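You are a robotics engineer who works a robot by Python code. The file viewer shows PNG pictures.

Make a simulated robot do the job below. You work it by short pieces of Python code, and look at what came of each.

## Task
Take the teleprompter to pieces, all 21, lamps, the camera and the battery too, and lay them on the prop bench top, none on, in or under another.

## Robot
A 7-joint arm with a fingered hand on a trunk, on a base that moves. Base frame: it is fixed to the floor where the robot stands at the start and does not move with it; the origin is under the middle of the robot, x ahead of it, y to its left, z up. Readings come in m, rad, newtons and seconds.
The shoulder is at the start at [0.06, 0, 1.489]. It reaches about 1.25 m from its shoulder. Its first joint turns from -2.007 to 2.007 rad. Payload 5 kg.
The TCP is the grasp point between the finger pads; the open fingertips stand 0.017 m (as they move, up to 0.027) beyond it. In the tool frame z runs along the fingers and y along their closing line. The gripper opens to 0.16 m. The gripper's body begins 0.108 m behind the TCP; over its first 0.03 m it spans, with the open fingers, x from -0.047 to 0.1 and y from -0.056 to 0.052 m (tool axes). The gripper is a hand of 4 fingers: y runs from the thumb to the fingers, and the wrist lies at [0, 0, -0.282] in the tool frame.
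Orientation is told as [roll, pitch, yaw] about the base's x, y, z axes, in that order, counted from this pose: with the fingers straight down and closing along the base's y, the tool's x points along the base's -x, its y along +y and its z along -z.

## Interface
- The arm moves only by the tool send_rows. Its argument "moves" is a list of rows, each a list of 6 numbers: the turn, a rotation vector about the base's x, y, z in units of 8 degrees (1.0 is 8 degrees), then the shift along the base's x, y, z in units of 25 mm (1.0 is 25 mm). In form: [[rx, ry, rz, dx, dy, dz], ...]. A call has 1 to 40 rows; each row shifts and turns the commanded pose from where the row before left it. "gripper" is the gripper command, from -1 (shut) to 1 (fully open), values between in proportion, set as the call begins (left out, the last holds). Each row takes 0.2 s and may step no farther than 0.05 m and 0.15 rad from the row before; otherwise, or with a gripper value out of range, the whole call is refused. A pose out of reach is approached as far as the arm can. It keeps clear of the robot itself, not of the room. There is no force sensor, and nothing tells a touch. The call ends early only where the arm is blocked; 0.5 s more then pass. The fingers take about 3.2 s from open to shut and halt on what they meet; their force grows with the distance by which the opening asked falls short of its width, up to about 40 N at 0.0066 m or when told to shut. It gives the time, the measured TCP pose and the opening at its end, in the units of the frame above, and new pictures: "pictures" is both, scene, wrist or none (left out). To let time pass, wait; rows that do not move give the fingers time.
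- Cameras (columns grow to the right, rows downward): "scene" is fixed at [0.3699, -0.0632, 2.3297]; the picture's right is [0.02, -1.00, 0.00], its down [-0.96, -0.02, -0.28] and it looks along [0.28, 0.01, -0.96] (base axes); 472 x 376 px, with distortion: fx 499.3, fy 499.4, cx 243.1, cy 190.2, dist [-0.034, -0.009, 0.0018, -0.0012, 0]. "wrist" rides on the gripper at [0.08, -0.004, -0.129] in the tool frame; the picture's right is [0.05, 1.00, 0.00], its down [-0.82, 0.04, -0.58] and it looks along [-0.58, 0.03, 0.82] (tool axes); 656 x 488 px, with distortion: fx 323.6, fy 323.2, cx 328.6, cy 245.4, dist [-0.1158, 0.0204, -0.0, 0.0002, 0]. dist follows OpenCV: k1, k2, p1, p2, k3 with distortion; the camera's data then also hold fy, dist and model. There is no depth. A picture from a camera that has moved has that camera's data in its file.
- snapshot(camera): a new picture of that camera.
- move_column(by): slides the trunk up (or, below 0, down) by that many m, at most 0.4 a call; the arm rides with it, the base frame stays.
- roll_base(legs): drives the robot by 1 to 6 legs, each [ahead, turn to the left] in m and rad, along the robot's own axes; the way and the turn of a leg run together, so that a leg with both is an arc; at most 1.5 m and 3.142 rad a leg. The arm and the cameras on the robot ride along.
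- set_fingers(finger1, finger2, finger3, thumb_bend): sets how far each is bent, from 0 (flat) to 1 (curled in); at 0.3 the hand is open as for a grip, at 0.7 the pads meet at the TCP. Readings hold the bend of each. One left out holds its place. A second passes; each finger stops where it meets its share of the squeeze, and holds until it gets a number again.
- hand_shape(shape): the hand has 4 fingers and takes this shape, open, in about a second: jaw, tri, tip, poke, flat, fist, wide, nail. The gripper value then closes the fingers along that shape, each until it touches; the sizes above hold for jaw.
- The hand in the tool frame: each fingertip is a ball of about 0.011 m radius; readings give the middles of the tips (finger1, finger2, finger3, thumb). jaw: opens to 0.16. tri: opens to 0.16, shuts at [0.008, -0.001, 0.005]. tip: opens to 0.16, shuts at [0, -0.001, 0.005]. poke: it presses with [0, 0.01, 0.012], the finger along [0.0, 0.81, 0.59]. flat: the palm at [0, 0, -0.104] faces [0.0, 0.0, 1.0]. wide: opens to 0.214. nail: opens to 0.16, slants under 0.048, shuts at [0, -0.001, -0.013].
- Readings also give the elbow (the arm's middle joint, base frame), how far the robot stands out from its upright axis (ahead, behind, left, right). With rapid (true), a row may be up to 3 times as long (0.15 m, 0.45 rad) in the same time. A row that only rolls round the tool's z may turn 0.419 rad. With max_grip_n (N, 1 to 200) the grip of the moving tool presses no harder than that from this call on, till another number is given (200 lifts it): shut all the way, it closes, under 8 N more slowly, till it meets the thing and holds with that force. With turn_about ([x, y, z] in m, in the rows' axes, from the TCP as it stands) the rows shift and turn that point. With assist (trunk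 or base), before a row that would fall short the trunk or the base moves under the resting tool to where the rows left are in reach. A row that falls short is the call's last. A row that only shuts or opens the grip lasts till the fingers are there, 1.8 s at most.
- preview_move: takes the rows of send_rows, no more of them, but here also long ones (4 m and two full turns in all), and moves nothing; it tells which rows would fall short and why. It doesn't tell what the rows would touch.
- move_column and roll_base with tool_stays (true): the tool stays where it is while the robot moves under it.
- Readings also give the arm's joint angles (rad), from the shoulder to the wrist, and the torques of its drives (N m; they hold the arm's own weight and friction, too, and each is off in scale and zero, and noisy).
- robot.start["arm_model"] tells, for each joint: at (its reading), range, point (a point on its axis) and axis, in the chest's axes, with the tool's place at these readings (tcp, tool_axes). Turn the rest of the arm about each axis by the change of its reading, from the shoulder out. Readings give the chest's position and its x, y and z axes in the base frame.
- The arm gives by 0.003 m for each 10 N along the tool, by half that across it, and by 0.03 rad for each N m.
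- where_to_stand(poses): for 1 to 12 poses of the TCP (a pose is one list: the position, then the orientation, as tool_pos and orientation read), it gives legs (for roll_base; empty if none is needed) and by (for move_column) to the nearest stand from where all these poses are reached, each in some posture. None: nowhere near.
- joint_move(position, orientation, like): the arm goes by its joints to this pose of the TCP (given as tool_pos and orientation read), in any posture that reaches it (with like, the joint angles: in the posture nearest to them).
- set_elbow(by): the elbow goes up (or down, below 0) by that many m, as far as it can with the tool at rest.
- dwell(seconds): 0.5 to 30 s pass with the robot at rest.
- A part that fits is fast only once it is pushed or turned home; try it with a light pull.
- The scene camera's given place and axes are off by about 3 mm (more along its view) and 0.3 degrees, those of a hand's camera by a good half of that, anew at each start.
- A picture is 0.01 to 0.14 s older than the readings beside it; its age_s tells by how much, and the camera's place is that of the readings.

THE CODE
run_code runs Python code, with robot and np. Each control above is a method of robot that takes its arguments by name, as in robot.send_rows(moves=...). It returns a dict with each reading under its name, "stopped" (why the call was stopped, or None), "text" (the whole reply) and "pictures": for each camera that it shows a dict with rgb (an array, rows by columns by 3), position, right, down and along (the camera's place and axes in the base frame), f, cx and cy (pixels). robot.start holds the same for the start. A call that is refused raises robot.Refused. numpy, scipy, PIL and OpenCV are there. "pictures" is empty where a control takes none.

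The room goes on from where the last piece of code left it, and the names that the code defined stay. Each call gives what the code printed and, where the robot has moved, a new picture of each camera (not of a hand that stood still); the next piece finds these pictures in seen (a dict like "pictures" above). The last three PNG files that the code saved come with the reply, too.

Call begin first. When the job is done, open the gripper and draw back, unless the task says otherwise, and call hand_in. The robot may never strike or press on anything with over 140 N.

Request:
begin()

```text
The code runs in /workdir/runs/start0.
clock: 0.0
tool_pos: [0.3891, -0.6322, 1.2388]
orientation: [0.0, 0.0, 0.0]
gripper_width: 0.1599
shape: jaw
bend: [0.3, 0.3, 0.3, 0.3]
fingertips: [[0.0306, 0.0909, 0.0073], [0.0008, 0.0899, 0.0068], [-0.0303, 0.09, 0.0068], [0.0006, -0.0921, 0.0045]]
joint angles: [1.208, 0.744, 0.164, 1.658, -0.161, 0.752, -2.541]
joint torques: [3.79, -40.41, -3.86, -17.13, 0.03, 0.32, -0.69]
elbow: [0.1984, -0.3439, 1.8298]
trunk travel left (down, up): [-0.844, 0.146]
robot x, y, heading: [-0.0008, 0.0007, 0.001]
stands out: [0.454, 0.31, 0.35, 0.74]
chest position: [0.0003, 0.0001, 1.4885]
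chest axes: [[1.0, 0.0, 0.0], [0.0, 1.0, 0.0002], [0.0, -0.0002, 1.0]]
at 0 s; pictures: scene, wrist
```

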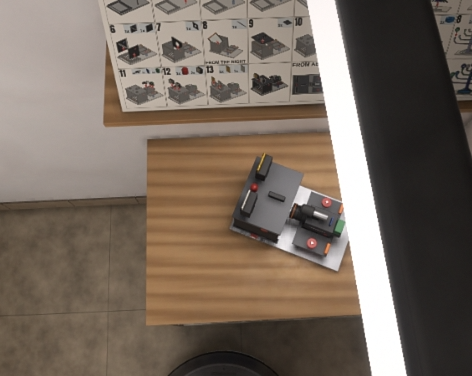

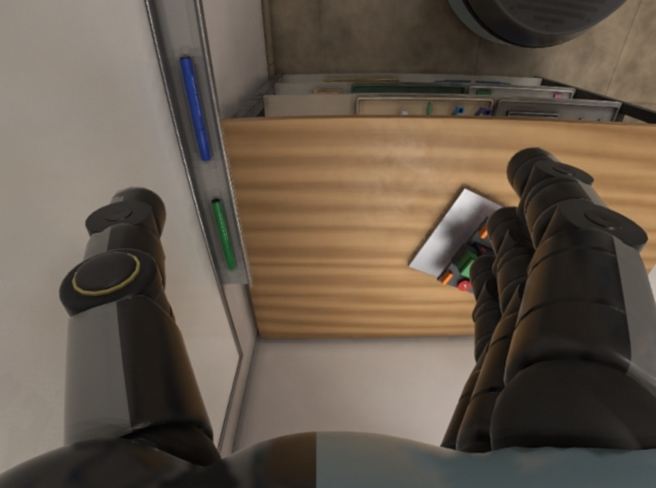

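```python
import cv2, json
from PIL import Image
print(robot.start.keys())
for k,v in robot.start.items():
    if k not in('pictures','text'): print(k,v)
for c,p in robot.start['pictures'].items():
    print(c,{k:v for k,v in p.items() if k!='rgb'})
im=robot.start['pictures']['scene']['rgb']
Image.fromarray(im).resize((472*3,376*3),Image.LANCZOS).save('s.png')
Image.fromarray(im[130:290,210:370]).resize((960,960),Image.LANCZOS).save('s2.png')
```

```text
dict_keys(['stopped', 'text', 'clock', 'tool_pos', 'orientation', 'gripper_width', 'shape', 'bend', 'fingertips', 'joint angles', 'joint torques', 'elbow', 'trunk travel left (down, up)', 'robot x, y, heading', 'stands out', 'chest position', 'chest axes', 'pictures', 'arm_model'])
stopped None
clock 0.0
tool_pos [0.3891, -0.6322, 1.2388]
orientation [0.0, 0.0, 0.0]
gripper_width 0.1599
shape jaw
bend [0.3, 0.3, 0.3, 0.3]
fingertips [[0.0306, 0.0909, 0.0073], [0.0008, 0.0899, 0.0068], [-0.0303, 0.09, 0.0068], [0.0006, -0.0921, 0.0045]]
joint angles [1.208, 0.744, 0.164, 1.658, -0.161, 0.752, -2.541]
joint torques [3.79, -40.41, -3.86, -17.13, 0.03, 0.32, -0.69]
elbow [0.1984, -0.3439, 1.8298]
trunk travel left (down, up) [-0.844, 0.146]
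robot x, y, heading [-0.0008, 0.0007, 0.001]
stands out [0.454, 0.31, 0.35, 0.74]
chest position [0.0003, 0.0001, 1.4885]
chest axes [[1.0, 0.0, 0.0], [0.0, 1.0, 0.0002], [0.0, -0.0002, 1.0]]
arm_model {'at': [1.20777, 0.74316, 0.16336, 1.65859, -0.16005, 0.75171, -2.54033], 'range': [[-1.95477, 1.95477], [-0.31416, 2.70526], [-2.56563, 2.56563], [0.03491, 2.56563], [-2.86234, 2.86234], [-2.00713, 2.00713], [-3.00197, 3.00197]], 'point': [[0.0599, 0.0003, -0.0999], [0.0599, 0.0003, 0.0001], [0.0959, -0.0944, 0.1104], [0.1976, -0.3422, 0.3389], [0.2666, -0.4549, 0.2605], [0.388, -0.6316, 0.0319], [0.3881, -0.6316, -0.0381]], 'axis': [[0.0, -0.0002, -1.0], [0.9348, 0.3551, 0.0], [0.2402, -0.6324, 0.7365], [0.8799, 0.4623, 0.11], [0.3874, -0.5637, -0.7295], [0.8247, 0.5655, 0.001], [0.0016, -0.0006, -1.0]], 'slides': [False, False, False, False, False, False, False], 'tcp': [0.3885, -0.6317, -0.2498], 'tool_axes': [[-1.0, 0.0002, -0.0016], [0.0002, 1.0, -0.0006], [0.0016, -0.0006, -1.0]]}
scene {'position': array([ 0.3699, -0.0632,  2.3297]), 'right': array([ 0.0229, -0.9997,  0.    ]), 'down': array([-0.9598, -0.022 , -0.2797]), 'along': array([ 0.2796,  0.0064, -0.9601]), 'f': 499.3, 'cx': 243.1, 'cy': 190.2, 'fy': 499.4, 'dist': array([-0.034 , -0.009 ,  0.0018, -0.0012,  0.    ]), 'model': 'radial', 'age_s': 0.102}
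wrist {'position': array([ 0.309 , -0.6353,  1.3657]), 'right': array([-0.0502,  0.9988, -0.0011]), 'down': array([0.8148, 0.0416, 0.5782]), 'along': array([ 0.5776,  0.0282, -0.8159]), 'f': 323.6, 'cx': 328.6, 'cy': 245.4, 'fy': 323.2, 'dist': array([-0.1158,  0.0204, -0.    ,  0.0002,  0.    ]), 'model': 'radial', 'age_s': 0.101}
at 0 s; pictures: s.png, s2.png
```

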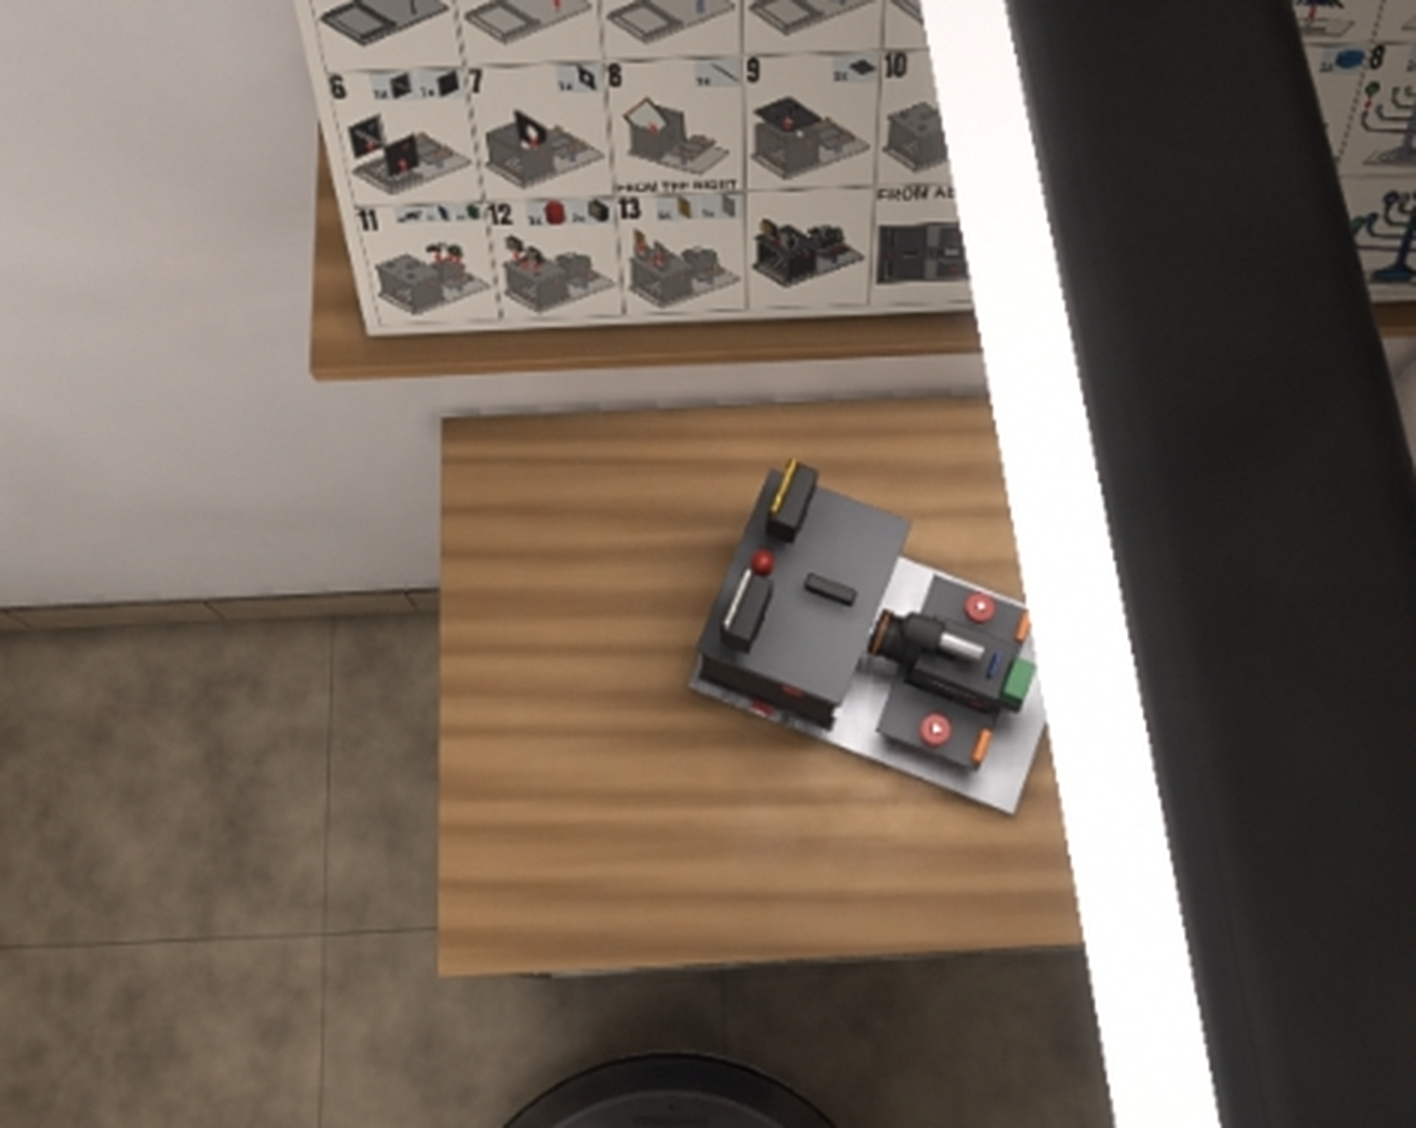

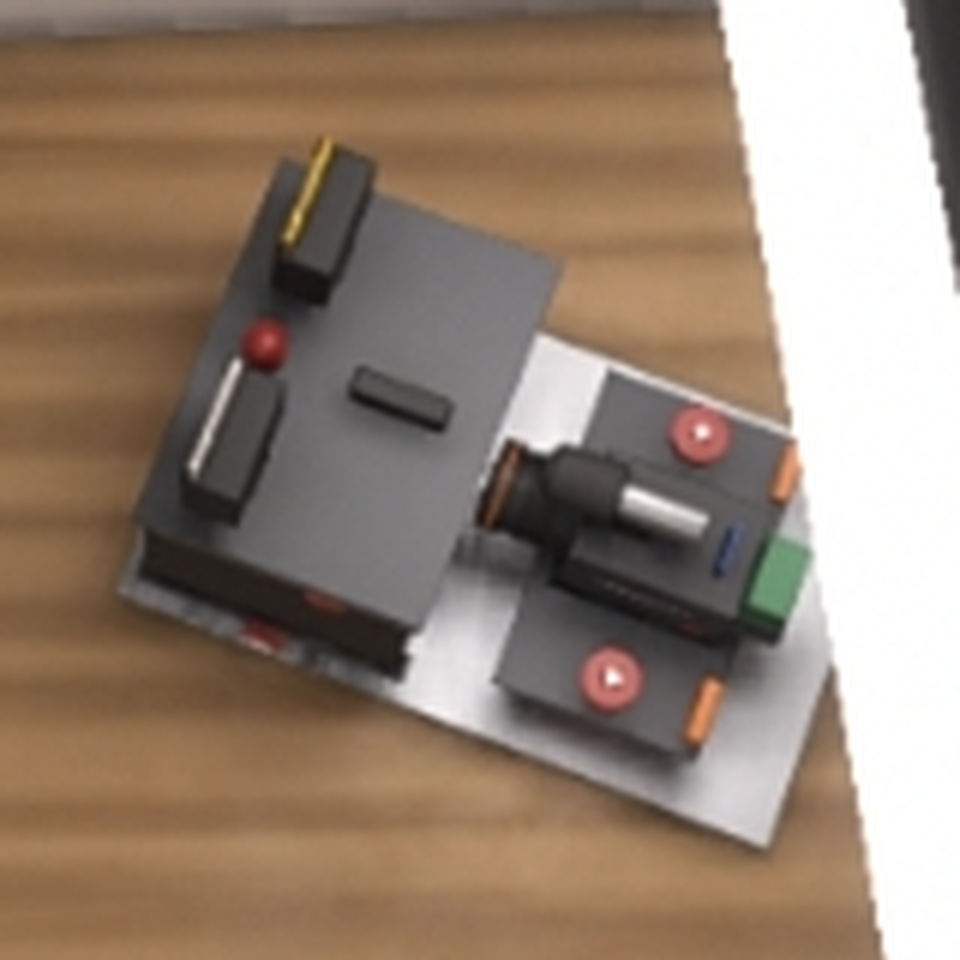

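```python
from scipy.spatial.transform import Rotation as Rot
import time
R0=np.diag([-1.,1,-1])
def ori2R(o): return Rot.from_euler('xyz',o).as_matrix()@R0
def R2ori(R): return Rot.from_matrix(R@R0.T).as_euler('xyz')
def Kof(p): return np.array([[p['f'],0,p['cx']],[0,p.get('fy',p['f']),p['cy']],[0,0,1.]])
def camR(p):
    M=np.array([p['right'],p['down'],p['along']],float).T
    u,s,vt=np.linalg.svd(M); return u@vt
def ray(p,uv):
    x=cv2.undistortPointsIter(np.array([[uv]],float),Kof(p),np.array(p['dist'],float),None,None,(3,50,1e-9))[0,0]
    d=camR(p)@np.array([x[0],x[1],1]); return np.array(p['position'],float),d/np.linalg.norm(d)
def onz(p,uv,z):
    o,d=ray(p,uv); return o+d*(z-o[2])/d[2]
def proj(p,P):
    P=np.atleast_2d(np.array(P,float)); Q=(P-p['position'])@camR(p)
    r=cv2.projectPoints(Q.reshape(-1,1,3),np.zeros(3),np.zeros(3),Kof(p),np.array(p['dist'],float))[0].reshape(-1,2)
    return r
def tri(*obs):
    A=np.zeros((3,3));b=np.zeros(3);rs=[]
    for p,uv in obs:
        o,d=ray(p,uv);M=np.eye(3)-np.outer(d,d);A+=M;b+=M@o;rs.append((o,M))
    X=np.linalg.solve(A,b); return X,[round(float(np.linalg.norm(M@(X-o))),4) for o,M in rs]
np.set_printoptions(precision=4,suppress=True,linewidth=160)
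S0=robot.start['pictures']['scene'];W0=robot.start['pictures']['wrist']
print(tri((S0,(338,271)),(W0,(466,187))))
z=tri((S0,(338,271)),(W0,(466,187)))[0][2]
for uv in [(147,139),(146,325),(360,314),(330,132),(230,228),(338,271)]: print(uv,onz(S0,uv,z-0.008))
for uv in [(222,118),(258,338),(656,124),(470,337),(409,265)]: print(uv,onz(W0,uv,z-0.008))
```

```text
(array([ 0.5651, -0.3503,  0.7862]), [0.0022, 0.0022])
(147, 139) [0.9927 0.2722 0.7782]
(146, 325) [0.3933 0.2292 0.7782]
(360, 314) [ 0.4398 -0.4161  0.7782]
(330, 132) [ 1.0321 -0.3401  0.7782]
(230, 228) [ 0.6962 -0.0143  0.7782]
(338, 271) [ 0.5682 -0.3528  0.7782]
(222, 118) [ 0.4561 -0.8189  0.7782]
(258, 338) [ 1.0584 -0.7996  0.7782]
(656, 124) [0.4014 0.0094 0.7782]
(470, 337) [ 1.0293 -0.1896  0.7782]
(409, 265) [ 0.7716 -0.4241  0.7782]
at 0 s; pictures: none, as the robot has not moved
```

```python
ST={'r':robot.start}
PICS={}
def upd(r):
    ST['r']=r
    if r.get('stopped'): print('STOPPED:',r['stopped'])
    return r
def cur():
    r=ST['r']; return np.array(r['tool_pos'],float),ori2R(r['orientation'])
def mkrows(p0,Ra,p1,Rb,step=0.03,ast=0.12):
    dp=np.array(p1,float)-p0; rv=Rot.from_matrix(Rb@Ra.T).as_rotvec()
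    n=max(1,int(np.ceil(max(np.linalg.norm(dp)/step,np.linalg.norm(rv)/ast))))
    return [list(map(float,np.r_[rv/n/np.radians(8),dp/n/0.025]))]*n
def send(rows,**kw):
    r=None
    for i in range(0,len(rows),40):
        r=upd(robot.send_rows(moves=rows[i:i+40],**kw))
        if r.get('stopped'): break
    return r
def goto(p=None,R=None,step=0.03,ast=0.12,v=True,**kw):
    p0,Ra=cur()
    if p is None:p=p0
    if R is None:R=Ra
    R=np.array(R,float)
    if R.shape==(3,):R=ori2R(R)
    r=send(mkrows(p0,Ra,p,R,step,ast),**kw)
    p1,Rb=cur()
    if v: print('at',p1,'err',np.round((p1-p)*1000,1),'aerr',round(float(np.linalg.norm(Rot.from_matrix(Rb@R.T).as_rotvec())),3),'w',r['gripper_width'],'t',r['clock'])
    return r
def snap(name,cam='wrist'):
    r=robot.snapshot(camera=cam); p=r['pictures'][cam]; PICS[name]=p; return p
def show(p,fn,box=None,s=2,rot=False,grid=0,gam=1.0):
    if isinstance(p,str): p=PICS[p]
    im=p['rgb']
    if gam!=1.0: im=(255*(im/255.)**gam).astype(np.uint8)
    if box is None: box=(0,0,im.shape[1],im.shape[0])
    x0,y0,x1,y1=box
    c=np.array(Image.fromarray(im[y0:y1,x0:x1]).resize((int((x1-x0)*s),int((y1-y0)*s)),Image.BICUBIC))
    if rot: c=np.ascontiguousarray(c[::-1,::-1])
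    if grid:
        for x in range((x0//grid+1)*grid,x1,grid):
            X=int((x-x0+0.5)*s); X=c.shape[1]-1-X if rot else X
            cv2.line(c,(X,0),(X,10),(0,255,255),1); cv2.putText(c,str(x),(X-12,22),0,0.4,(0,255,255),1)
            for y in range((y0//grid+1)*grid,y1,grid):
                Y=int((y-y0+0.5)*s); Y=c.shape[0]-1-Y if rot else Y
                cv2.circle(c,(X,Y),1,(0,255,255),-1)
        for y in range((y0//grid+1)*grid,y1,grid):
            Y=int((y-y0+0.5)*s); Y=c.shape[0]-1-Y if rot else Y
            cv2.line(c,(0,Y),(10,Y),(0,255,255),1); cv2.putText(c,str(y),(12,Y+4),0,0.4,(0,255,255),1)
    Image.fromarray(c).save(fn)
p0,Ra=cur()
rows=mkrows(p0,Ra,[0.55,-0.1,1.35],ori2R([0,-0.8,0]))
print(robot.preview_move(moves=rows)['text'])
r=goto([0.55,-0.1,1.35],[0,-0.8,0])
print(r['text'])
snap('a');show('a','a.png',rot=True)
```

```text
would fall short: row 16, 17, 18, 19 (row 16: joint 4 at its end (1 is at the shoulder); short by 0.016 m and 0.017 rad; the last pose is in reach with the trunk moved by -0.15 m; with assist the robot looks for a place from which the rows are in reach)
fingertips at the last pose, as now bent (base frame): [[0.534, -0.01, 1.325], [0.555, -0.01, 1.347], [0.576, -0.01, 1.368], [0.553, -0.192, 1.349]]
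STOPPED: stopped in row 3: the arm was blocked; the commanded pose is now the measured one
at [ 0.3965 -0.6167  1.2306] err [-153.5 -516.7 -119.4] aerr 0.77 w 0.1599 t 1.7
clock: 1.7
tool_pos: [0.3965, -0.6167, 1.2306]
orientation: [-0.001, -0.03, -0.002]
gripper_width: 0.1599
shape: jaw
bend: [0.3, 0.3, 0.3, 0.3]
fingertips: [[0.0298, 0.0906, 0.0062], [0.0005, 0.0902, 0.0058], [-0.03, 0.0896, 0.0065], [0.0006, -0.0921, 0.0045]]
joint angles: [1.213, 0.738, 0.182, 1.698, -0.147, 0.705, -2.538]
joint torques: [3.48, -40.1, -3.55, -16.94, 0.22, 0.07, -0.46]
elbow: [0.1968, -0.3393, 1.8271]
joints allow a turn about the tool's z of: [6.283, -1.047]
trunk travel left (down, up): [-0.844, 0.146]
robot x, y, heading: [-0.0008, 0.0007, 0.001]
stands out: [0.455, 0.31, 0.35, 0.725]
chest position: [0.0001, 0.0004, 1.4886]
chest axes: [[1.0, 0.0001, 0.0001], [-0.0001, 1.0, 0.0], [-0.0001, 0.0, 1.0]]
stopped in row 3: the arm was blocked; the commanded pose is now the measured one
at 2 s; pictures: scene, wrist, a.png
```

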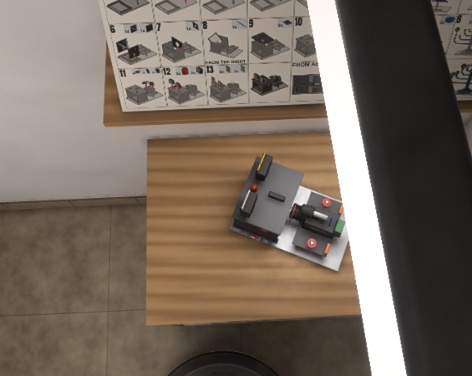

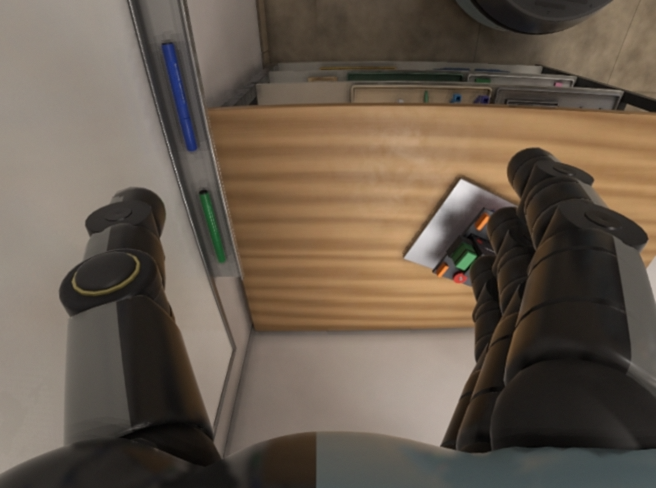

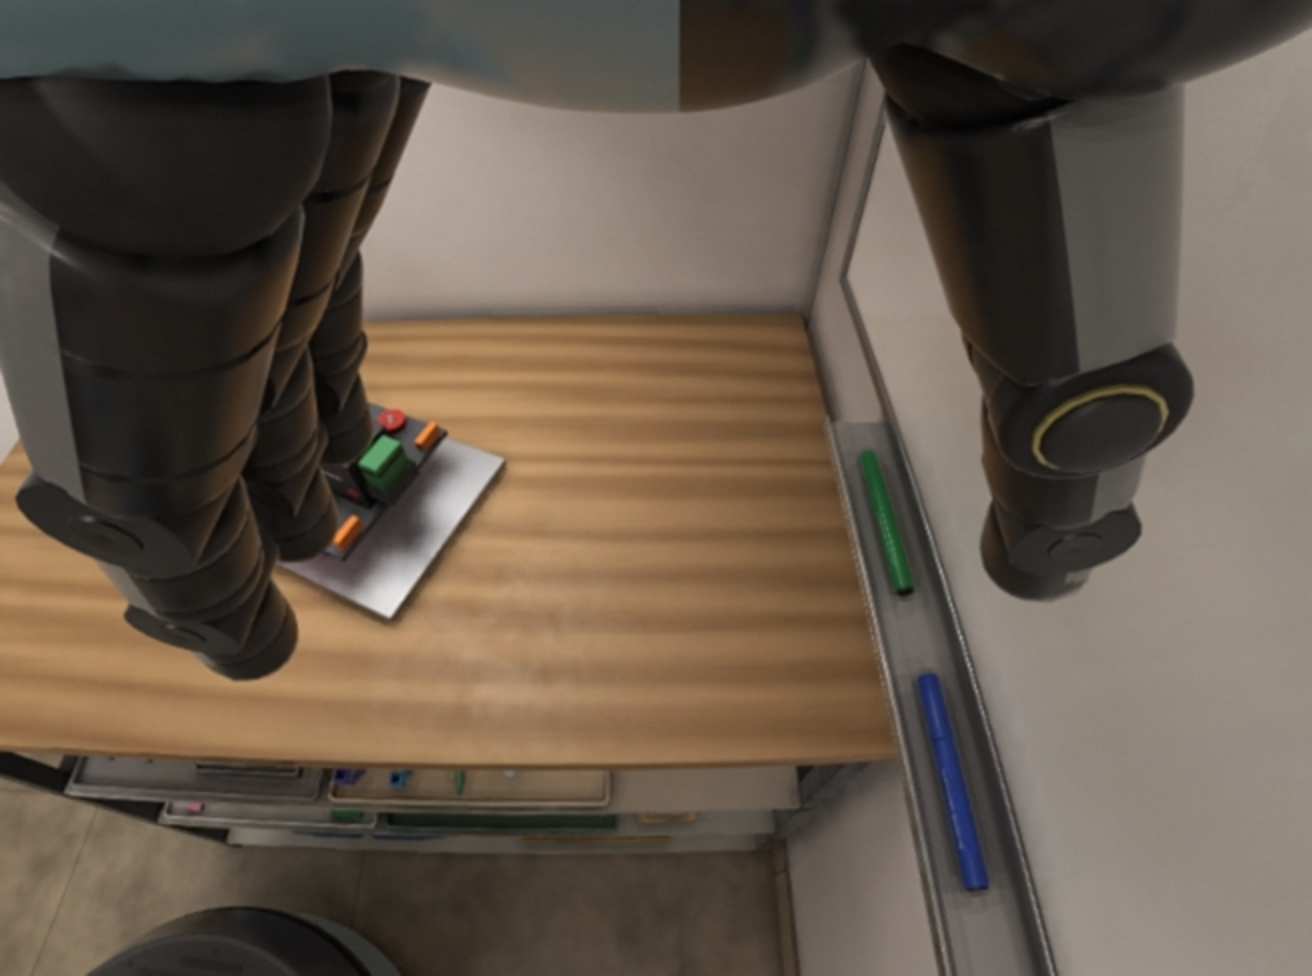

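```python
print(np.abs(seen['scene']['rgb'].astype(int)-S0['rgb']).mean(), np.abs(seen['scene']['rgb'].astype(int)-S0['rgb']).max())
for z in (1.8,1.9,2.0,2.1):
    print(z,[onz(S0,uv,z)[:2] for uv in [(306,0),(372,376),(334,0),(407,376),(430,0),(472,140)]])
A=PICS['a']
print('tray corner',tri((W0,(247,285)),(A,(239,277))), 'pen',tri((W0,(233,268)),(A,(222,262))))
r=upd(robot.move_column(by=-0.2,tool_stays=True));print(r['text'])
```

```text
0.8426737738910927 36
1.8 [array([ 0.7744, -0.1329]), array([ 0.3333, -0.1935]), array([ 0.7755, -0.1681]), array([ 0.3338, -0.2289]), array([ 0.7797, -0.2899]), array([ 0.5905, -0.3216])]
1.9 [array([ 0.698 , -0.1198]), array([ 0.3402, -0.1689]), array([ 0.6989, -0.1483]), array([ 0.3406, -0.1976]), array([ 0.7024, -0.2471]), array([ 0.5489, -0.2728])]
2.0 [array([ 0.6217, -0.1066]), array([ 0.3471, -0.1443]), array([ 0.6223, -0.1285]), array([ 0.3474, -0.1663]), array([ 0.625 , -0.2043]), array([ 0.5072, -0.224 ])]
2.1 [array([ 0.5453, -0.0934]), array([ 0.354 , -0.1197]), array([ 0.5458, -0.1087]), array([ 0.3543, -0.1351]), array([ 0.5476, -0.1615]), array([ 0.4656, -0.1752])]
tray corner (array([ 0.792 , -0.7897,  0.8455]), [0.0001, 0.0001]) pen (array([ 0.6379, -0.7696,  0.9759]), [0.0014, 0.0014])
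clock: 5.2
tool_pos: [0.3967, -0.6171, 1.231]
orientation: [-0.003, -0.03, -0.002]
gripper_width: 0.1599
shape: jaw
bend: [0.3, 0.3, 0.3, 0.3]
fingertips: [[0.0298, 0.0906, 0.0062], [0.0005, 0.0902, 0.0058], [-0.03, 0.0896, 0.0065], [0.0006, -0.0921, 0.0045]]
joint angles: [1.241, 0.511, 0.222, 1.592, -0.094, 1.037, -2.569]
joint torques: [4.01, -36.08, -4.1, -20.49, -0.05, 0.15, -0.55]
elbow: [0.1613, -0.2628, 1.705]
trunk travel left (down, up): [-0.644, 0.346]
robot x, y, heading: [-0.0008, 0.0007, 0.001]
stands out: [0.452, 0.31, 0.35, 0.725]
chest position: [-0.0001, 0.0003, 1.289]
chest axes: [[1.0, 0.0, -0.0001], [0.0, 1.0, 0.0002], [0.0001, -0.0002, 1.0]]
at 5 s; pictures: scene, wrist
```

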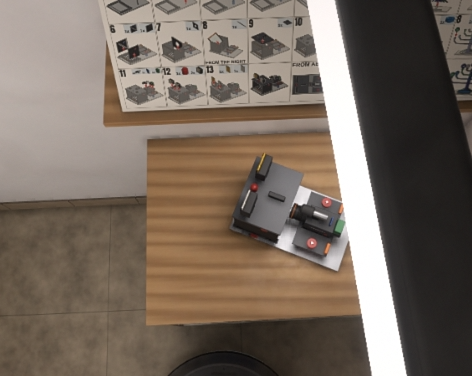

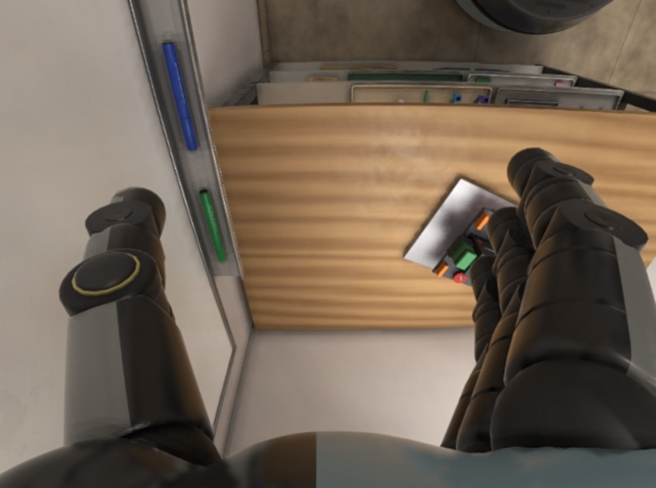

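```python
r=upd(robot.move_column(by=-0.1,tool_stays=True));print(r['elbow'])
p0,Ra=cur()
rows=mkrows(p0,Ra,[0.6,-0.1,1.25],ori2R([0,-0.6,0]))
print(robot.preview_move(moves=rows)['text'])
r=goto([0.45,-0.5,1.22],[0,-0.1,0],step=0.015);print(r['elbow'])
if not r['stopped']:
    r=goto([0.6,-0.1,1.25],[0,-0.6,0],step=0.02)
print(r['text'])
snap('b');show('b','a.png',rot=True)
```

```text
[0.1488, -0.2359, 1.6223]
every row is in reach
fingertips at the last pose, as now bent (base frame): [[0.579, -0.01, 1.229], [0.603, -0.01, 1.245], [0.628, -0.01, 1.262], [0.603, -0.192, 1.246]]
at [ 0.4494 -0.4985  1.2204] err [-0.6  1.5  0.4] aerr 0.005 w 0.1599 t 9.5
[0.1409, -0.1665, 1.6582]
at [ 0.5998 -0.1028  1.2501] err [-0.2 -2.8  0.1] aerr 0.006 w 0.1599 t 14.3
clock: 14.3
tool_pos: [0.5998, -0.1028, 1.2501]
orientation: [-0.002, -0.601, 0.007]
gripper_width: 0.1599
shape: jaw
bend: [0.3, 0.3, 0.3, 0.3]
fingertips: [[0.0298, 0.0906, 0.0062], [0.0005, 0.0902, 0.0058], [-0.03, 0.0896, 0.0065], [0.0006, -0.0921, 0.0045]]
joint angles: [0.955, -0.161, 0.627, 2.257, 0.583, 0.499, -2.328]
joint torques: [2.53, -8.24, -7.81, -21.0, 0.59, -0.66, -0.07]
elbow: [0.0528, 0.0505, 1.6885]
joints allow a turn about the tool's z of: [2.443, 0.0]
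trunk travel left (down, up): [-0.544, 0.446]
robot x, y, heading: [-0.0008, 0.0007, 0.001]
stands out: [0.643, 0.31, 0.35, 0.35]
chest position: [0.0004, -0.0001, 1.1894]
chest axes: [[1.0, 0.0, 0.0], [0.0, 1.0, 0.0001], [0.0, -0.0001, 1.0]]
at 14 s; pictures: scene, wrist, a.png
```

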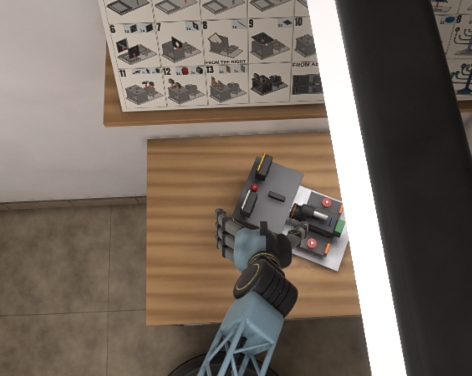

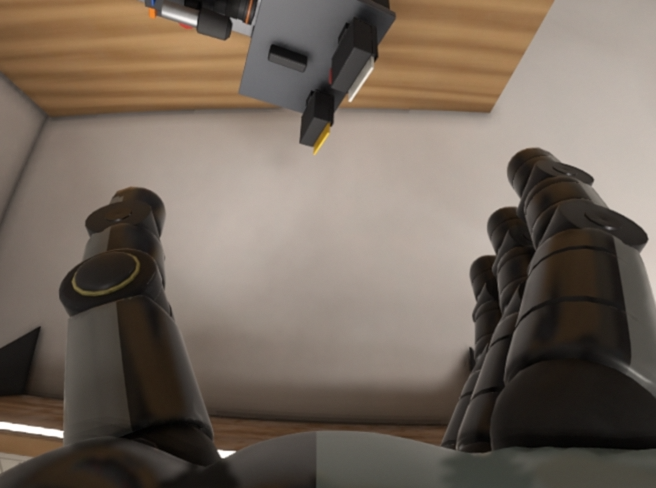

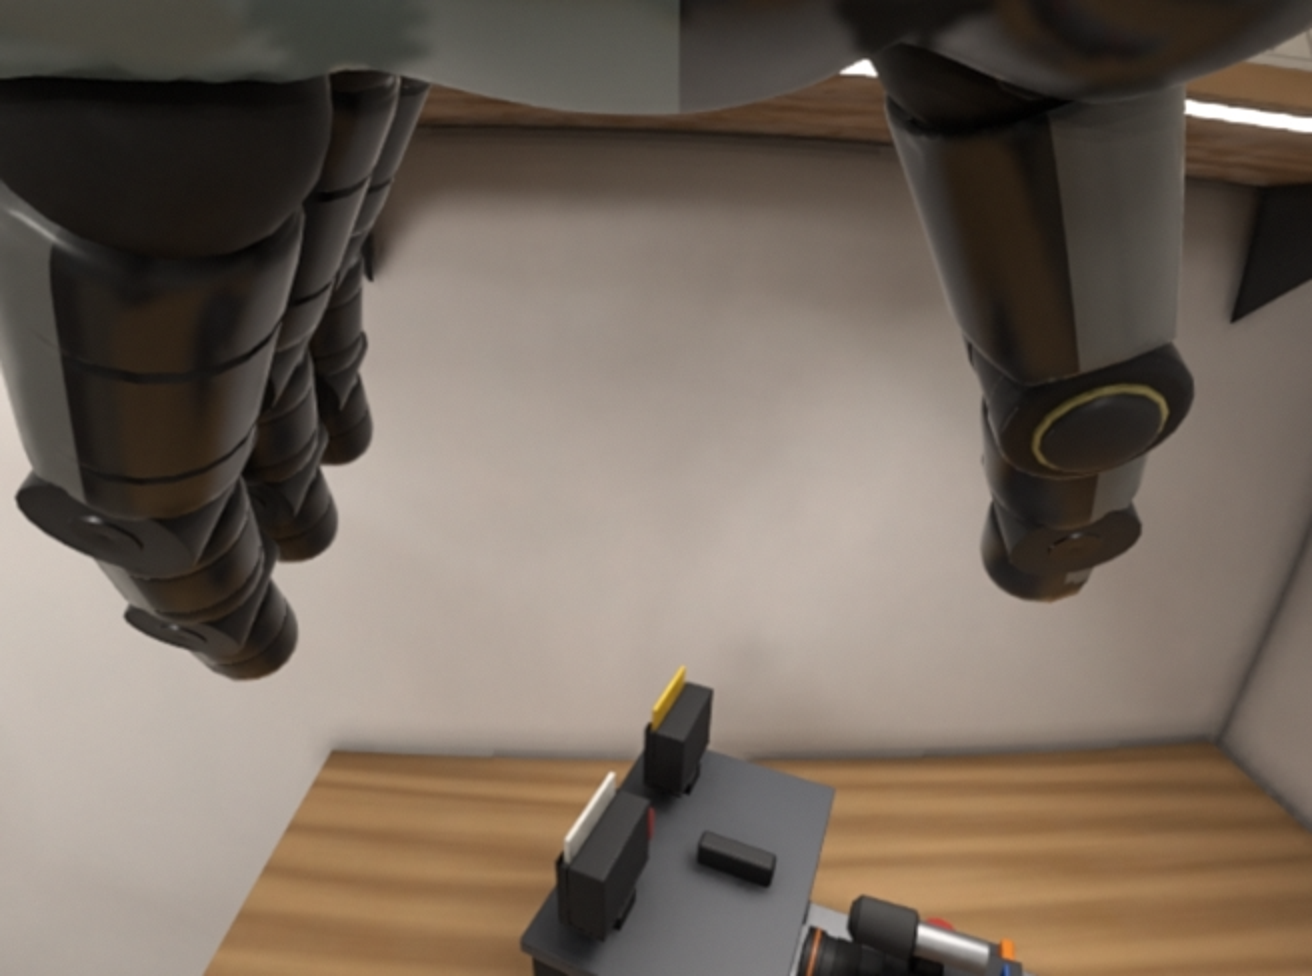

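```python
AM=robot.start['arm_model']
qa=np.array(AM['at']);PT=np.array(AM['point']);AX=np.array(AM['axis']);AX/=np.linalg.norm(AX,axis=1)[:,None]
QR=np.array(AM['range']);TCP0=np.array(AM['tcp']);TA0=np.array(AM['tool_axes']).T
def fk(q,chest=None):
    if chest is None: chest=np.array(ST['r']['chest position'])
    R=np.eye(3);t=np.zeros(3);pts=[]
    for i in range(7):
        pts.append(R@PT[i]+t)
        Ri=Rot.from_rotvec(AX[i]*(q[i]-qa[i])).as_matrix()
        t=R@(PT[i]-Ri@PT[i])+t;R=R@Ri
    C=np.array(ST['r']['chest axes']).T
    return C@(R@TCP0+t)+chest,C@R@TA0,np.array(pts)@C.T+chest
p,R,pts=fk(ST['r']['joint angles']);print(p,R2ori(R),pts)
from scipy.optimize import least_squares
def ik(p,R,q0=None,chest=None,wreg=0.003):
    if q0 is None:q0=np.array(ST['r']['joint angles'])
    q0=np.clip(q0,QR[:,0]+0.03,QR[:,1]-0.03)
    def f(q):
        a,B,_=fk(q,chest);return np.r_[a-p,0.3*Rot.from_matrix(B@R.T).as_rotvec(),wreg*(q-q0)]
    s=least_squares(f,q0,bounds=(QR[:,0]+0.02,QR[:,1]-0.02));return s.x,np.linalg.norm(s.fun[:6])
CAMT=np.array([0.08,-0.004,-0.129])
def Rzx(z,x):
    z=np.array(z,float);z/=np.linalg.norm(z);x=np.array(x,float);x-=z*(x@z);x/=np.linalg.norm(x);return np.c_[x,np.cross(z,x),z]
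a=np.radians(20);Rp=Rzx([np.cos(a),0,np.sin(a)],[0,0,1])
pp=np.array([0.47,0.0,1.62])-Rp@CAMT
q,e=ik(pp,Rp,[0,-0.1,0,2.0,0,-0.7,0]);print(pp,q,e,fk(q)[2])
B=PICS['b']
for uv in [(122,111),(105,126),(325,103),(325,117)]: print(uv,onz(S0,uv,1.42))
print(tri((S0,(303,172)),(B,(239,93))))
print(tri((S0,(264,153)),(B,(315,154))))
print(tri((S0,(233,218)),(B,(395,16))))
print(tri((S0,(147,139)),(B,(491,112))))
```

```text
[ 0.5996 -0.1019  1.2505] [-0.0039 -0.6029  0.0084] [[ 0.0603  0.0002  1.0895]
 [ 0.0603  0.0002  1.1895]
 [ 0.0464  0.0198  1.3373]
 [ 0.0547  0.0521  1.6878]
 [ 0.1933 -0.0002  1.647 ]
 [ 0.4398 -0.1022  1.4825]
 [ 0.4795 -0.1021  1.4248]]
[ 0.6186 -0.004   1.5889] [ 0.0109 -0.2942 -0.0029  2.4154 -0.0166 -0.9378  1.5848] 0.019864598736907744 [[ 0.0603  0.0002  1.0895]
 [ 0.0603  0.0002  1.1895]
 [ 0.0169  0.0007  1.3328]
 [-0.0431  0.0013  1.6798]
 [ 0.1052 -0.0007  1.6395]
 [ 0.3723 -0.0043  1.4755]
 [ 0.4371 -0.0042  1.5019]]
(122, 111) [0.794  0.1882 1.42  ]
(105, 126) [0.761  0.2189 1.42  ]
(325, 103) [ 0.8208 -0.2173  1.42  ]
(325, 117) [ 0.7901 -0.2165  1.42  ]
(array([ 0.8361, -0.2342,  0.9298]), [0.0049, 0.0049])
(array([ 0.862 , -0.114 ,  1.0174]), [0.0035, 0.0035])
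(array([ 0.6932, -0.0288,  0.9361]), [0.0021, 0.0021])
(array([0.9975, 0.2745, 0.7666]), [0.0002, 0.0002])
at 14 s; pictures: none, as the robot has not moved
```

```python
def prev(way):
    p0,Ra=cur();rows=[]
    for p,R in way:
        R=np.array(R,float)
        if R.shape==(3,):R=ori2R(R)
        rows+=mkrows(p0,Ra,p,R,0.2,0.5);p0,Ra=np.array(p,float),R
    print(len(rows),robot.preview_move(moves=rows)['text'])
pp=np.array([0.55,0.0,1.63])-Rp@CAMT
q,e=ik(pp,Rp,[0,-0.1,0,2.0,0,-0.7,0]);print(pp,q,e,fk(q)[2][3])
q0=np.array(ST['r']['joint angles'])
for s in np.linspace(0,1,9):
    a,Bm,pts=fk(q0+(q-q0)*s);print(round(s,2),a,pts[3],pts[5])
```

```text
[ 0.6986 -0.004   1.5989] [-0.2311 -0.1925 -0.2121  2.2637  0.0104 -0.8544  1.5182] 9.629610422306203e-05 [ 0.0098 -0.0209  1.6875]
0.0 [ 0.5996 -0.1019  1.2505] [0.0547 0.0521 1.6878] [ 0.4398 -0.1022  1.4825]
0.12 [ 0.6263 -0.1146  1.2784] [0.0447 0.0477 1.6881] [ 0.4393 -0.0875  1.4873]
0.25 [ 0.6522 -0.1201  1.3143] [0.0355 0.0417 1.6882] [ 0.4384 -0.0736  1.4917]
0.38 [ 0.6756 -0.1178  1.3566] [0.0272 0.034  1.6883] [ 0.4372 -0.0605  1.4954]
0.5 [ 0.6945 -0.1075  1.4035] [0.0203 0.025  1.6883] [ 0.4361 -0.0482  1.4985]
0.62 [ 0.7075 -0.0898  1.4531] [0.0149 0.0147 1.6883] [ 0.435  -0.0365  1.5008]
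0.75 [ 0.713  -0.0655  1.5035] [0.0112 0.0034 1.6881] [ 0.4342 -0.0253  1.5023]
0.88 [ 0.7102 -0.0363  1.5527] [ 0.0095 -0.0086  1.6879] [ 0.4338 -0.0145  1.503 ]
1.0 [ 0.6986 -0.004   1.599 ] [ 0.0098 -0.0209  1.6875] [ 0.4338 -0.0039  1.5027]
at 14 s; pictures: none, as the robot has not moved
```

```python
def jm(p,R,like=None):
    R=np.array(R,float)
    if R.shape==(3,):R=ori2R(R)
    kw={} if like is None else {'like':[float(x) for x in like]}
    r=upd(robot.joint_move(position=[float(x) for x in p],orientation=[float(x) for x in R2ori(R)],**kw))
    print('jm at',r['tool_pos'],r['orientation'],r['joint angles'],'elbow',r['elbow']);return r
def Rz(a):return Rot.from_rotvec([0,0,a]).as_matrix()
p0,Ra=cur()
q1=q0.copy();q1[6]+=np.pi
R1=Ra@Rz(np.pi)
r=jm(p0,R1,q1)
a=np.radians(-15);Rm=Rzx([np.cos(a),0,np.sin(a)],[0,0,1])
prev([([0.67,-0.05,1.42],Rm),([0.68,0,1.6],Rp)])
```

```text
Traceback (most recent call last):
  File "code8", line 12, in <module>
    r=jm(p0,R1,q1)
  File "code8", line 6, in jm
    r=upd(robot.joint_move(position=[float(x) for x in p],orientation=[float(x) for x in R2ori(R)],**kw))
          ~~~~~~~~~~~~~~~~^^^^^^^^^^^^^^^^^^^^^^^^^^^^^^^^^^^^^^^^^^^^^^^^^^^^^^^^^^^^^^^^^^^^^^^^^^^^^^
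Refused: it found no way there; nothing moved
at 14 s; pictures: scene, wrist
```

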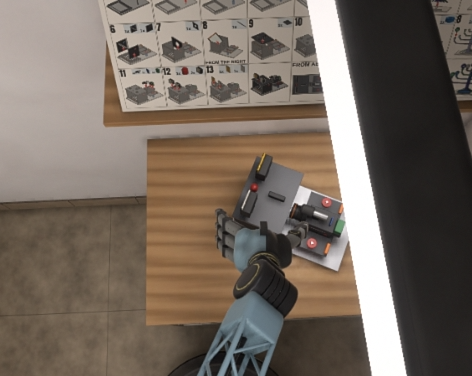

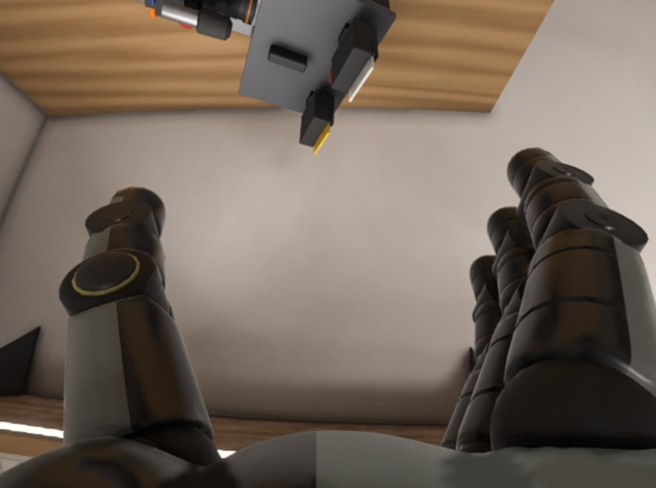

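```python
p0,Ra=cur()
prev([(p0,Ra@Rz(1.57)),(p0,Ra@Rz(3.14))])
prev([(p0,Ra@Rz(-0.5))])
pm=np.array([0.66,-0.1,1.3])
prev([(pm,Ra),(pm,Ra@Rz(1.57)),(pm,Ra@Rz(3.14))])
prev([(pm,Ra),(pm,Ra@Rz(1.57)),(pm,Ra@Rz(3.14)),([0.68,-0.05,1.42],Rm),([0.68,0,1.6],Rp)])
```

```text
8 every row is in reach
fingertips at the last pose, as now bent (base frame): [[0.628, -0.191, 1.261], [0.603, -0.192, 1.244], [0.578, -0.192, 1.227], [0.602, -0.01, 1.245]]
1 every row is in reach
fingertips at the last pose, as now bent (base frame): [[0.545, -0.037, 1.205], [0.567, -0.023, 1.22], [0.589, -0.008, 1.235], [0.639, -0.182, 1.27]]
9 every row is in reach
fingertips at the last pose, as now bent (base frame): [[0.688, -0.189, 1.311], [0.663, -0.189, 1.294], [0.639, -0.189, 1.277], [0.662, -0.007, 1.295]]
Traceback (most recent call last):
  File "code9", line 7, in <module>
    prev([(pm,Ra),(pm,Ra@Rz(1.57)),(pm,Ra@Rz(3.14)),([0.68,-0.05,1.42],Rm),([0.68,0,1.6],Rp)])
                                                                       ^^
NameError: name 'Rm' is not defined
at 14 s; pictures: scene, wrist
```

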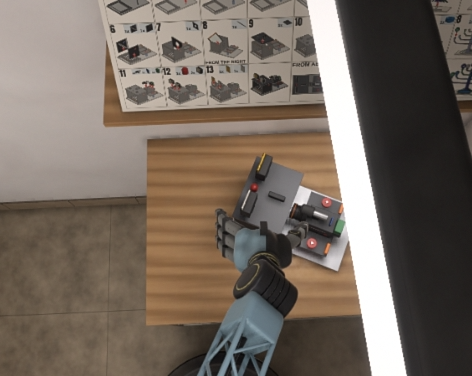

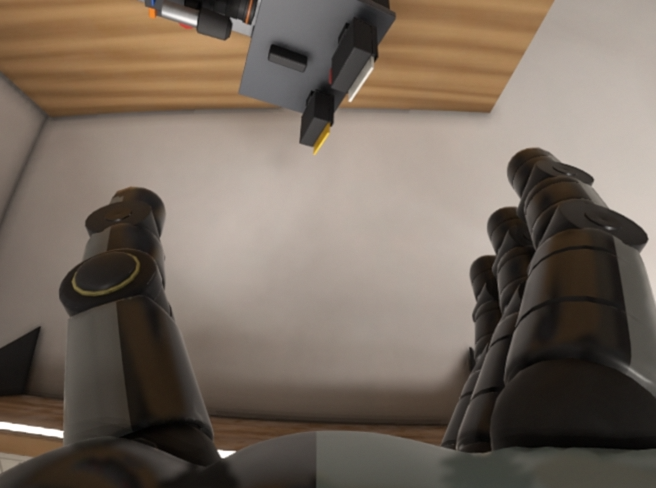

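```python
a=np.radians(-15);Rm=Rzx([np.cos(a),0,np.sin(a)],[0,0,1])
goto(p0,Ra@Rz(1.57),ast=0.14);goto(p0,Ra@Rz(3.14),ast=0.14);print(ST['r']['joint angles'],ST['r']['elbow'])
prev([([0.68,-0.05,1.42],Rm),([0.68,0,1.6],Rp)])
```

```text
at [ 0.6001 -0.1004  1.2479] err [ 0.3  2.4 -2.2] aerr 0.009 w 0.1599 t 17.1
at [ 0.5997 -0.1036  1.2497] err [-0.1 -0.8 -0.4] aerr 0.008 w 0.1599 t 19.9
[1.307, -0.218, 0.918, 2.25, 0.74, 0.569, 0.668] [0.0716, 0.0873, 1.6834]
4 would fall short: row 1, 2, 3, 4 (row 1: the arm would meet the robot's body; short by 0.092 m and 0.332 rad; another posture of the arm reaches the last pose; with assist the robot looks for a place from which the rows are in reach)
fingertips at the last pose, as now bent (base frame): [[0.675, -0.09, 1.632], [0.686, -0.09, 1.604], [0.696, -0.09, 1.576], [0.684, 0.092, 1.603]]
at 20 s; pictures: scene, wrist
```

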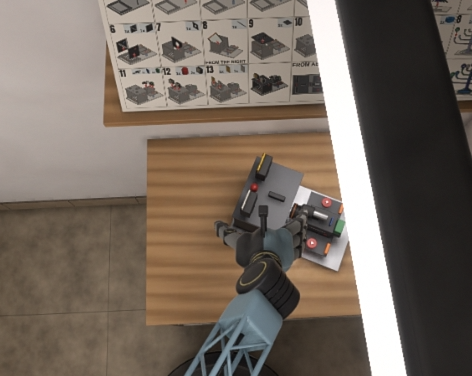

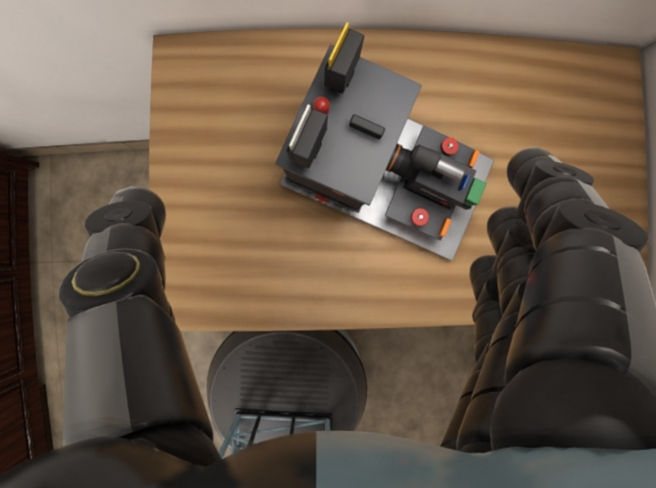

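```python
C=snap('c')
r=upd(robot.roll_base(legs=[[-0.2,0]],tool_stays=True));print(r['text'])
prev([([0.66,-0.05,1.42],Rm),([0.66,0,1.6],Rp)])
```

```text
clock: 25.7
tool_pos: [0.6023, -0.1062, 1.2497]
orientation: [0.003, 0.596, -3.131]
gripper_width: 0.1599
shape: jaw
bend: [0.3, 0.3, 0.3, 0.3]
fingertips: [[0.0298, 0.0906, 0.0062], [0.0005, 0.0902, 0.0058], [-0.03, 0.0896, 0.0065], [0.0006, -0.0921, 0.0045]]
joint angles: [0.885, 0.349, 0.871, 1.813, -0.384, 0.522, 1.71]
joint torques: [3.6, -23.69, -1.08, -21.43, 0.04, -1.36, -0.43]
elbow: [0.0133, -0.1293, 1.652]
trunk travel left (down, up): [-0.545, 0.445]
robot x, y, heading: [-0.1956, 0.0001, 0.006]
stands out: [0.845, 0.31, 0.35, 0.35]
chest position: [-0.1966, 0.0001, 1.1892]
chest axes: [[1.0, -0.0008, 0.0002], [0.0008, 1.0, 0.0], [-0.0002, 0.0, 1.0]]
4 every row is in reach
fingertips at the last pose, as now bent (base frame): [[0.656, -0.089, 1.631], [0.666, -0.089, 1.603], [0.676, -0.089, 1.574], [0.664, 0.093, 1.602]]
at 26 s; pictures: scene, wrist
```

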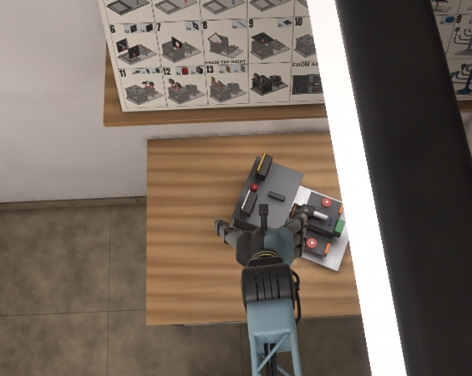

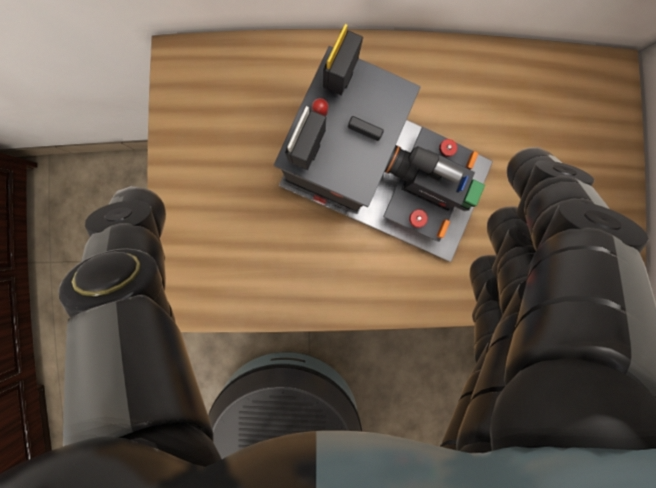

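```python
C2=snap('c2')
r=goto([0.64,-0.03,1.40],Rm)
if not r['stopped']:
    snap('p00')
    r=goto([0.64,0,1.6],Rp)
print(r['joint angles'],r['elbow'])
snap('p0');show('p0','a.png',s=2.2)
```

```text
at [ 0.6409 -0.0329  1.4002] err [ 0.9 -2.9  0.2] aerr 0.007 w 0.1599 t 27.9
at [0.6402 0.0029 1.6002] err [0.2 2.9 0.2] aerr 0.011 w 0.1599 t 29.6
[0.398, 0.091, 0.431, 1.974, 0.024, -0.826, 1.517] [-0.0518, -0.0162, 1.6829]
at 30 s; pictures: scene, wrist, a.png
```

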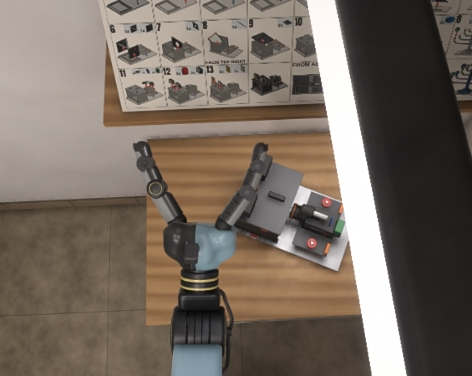

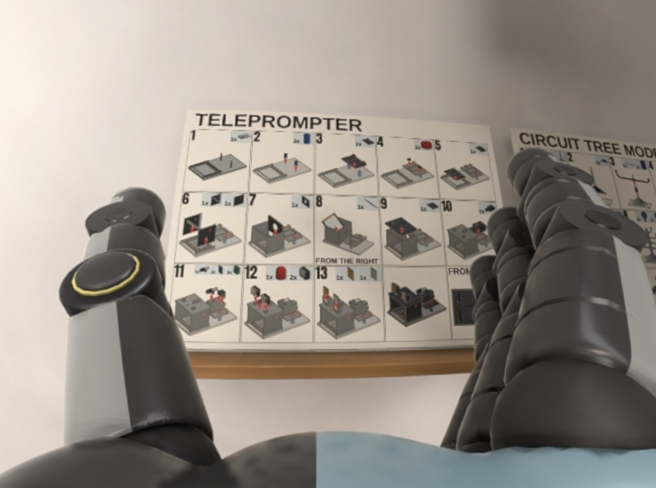

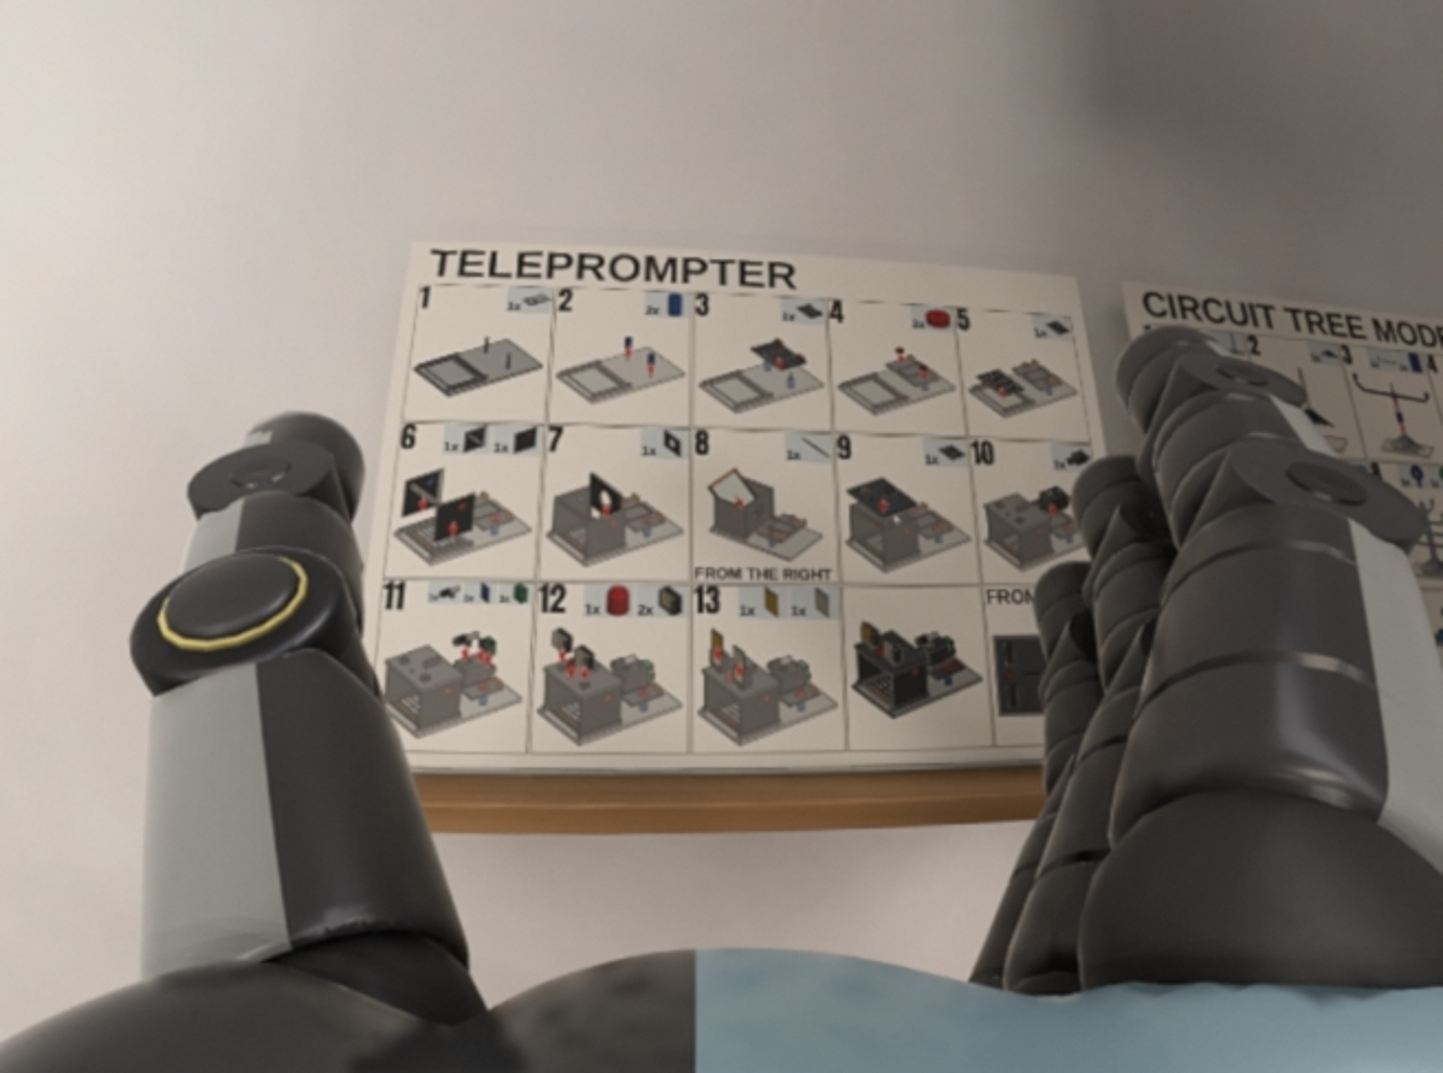

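```python
P0=PICS['p0']
show(P0,'a.png',box=(160,100,510,390),s=4,grid=20)
show(S0,'b.png',box=(90,0,340,130),s=5,grid=20)
```

```text
at 30 s; pictures: a.png, b.png
```

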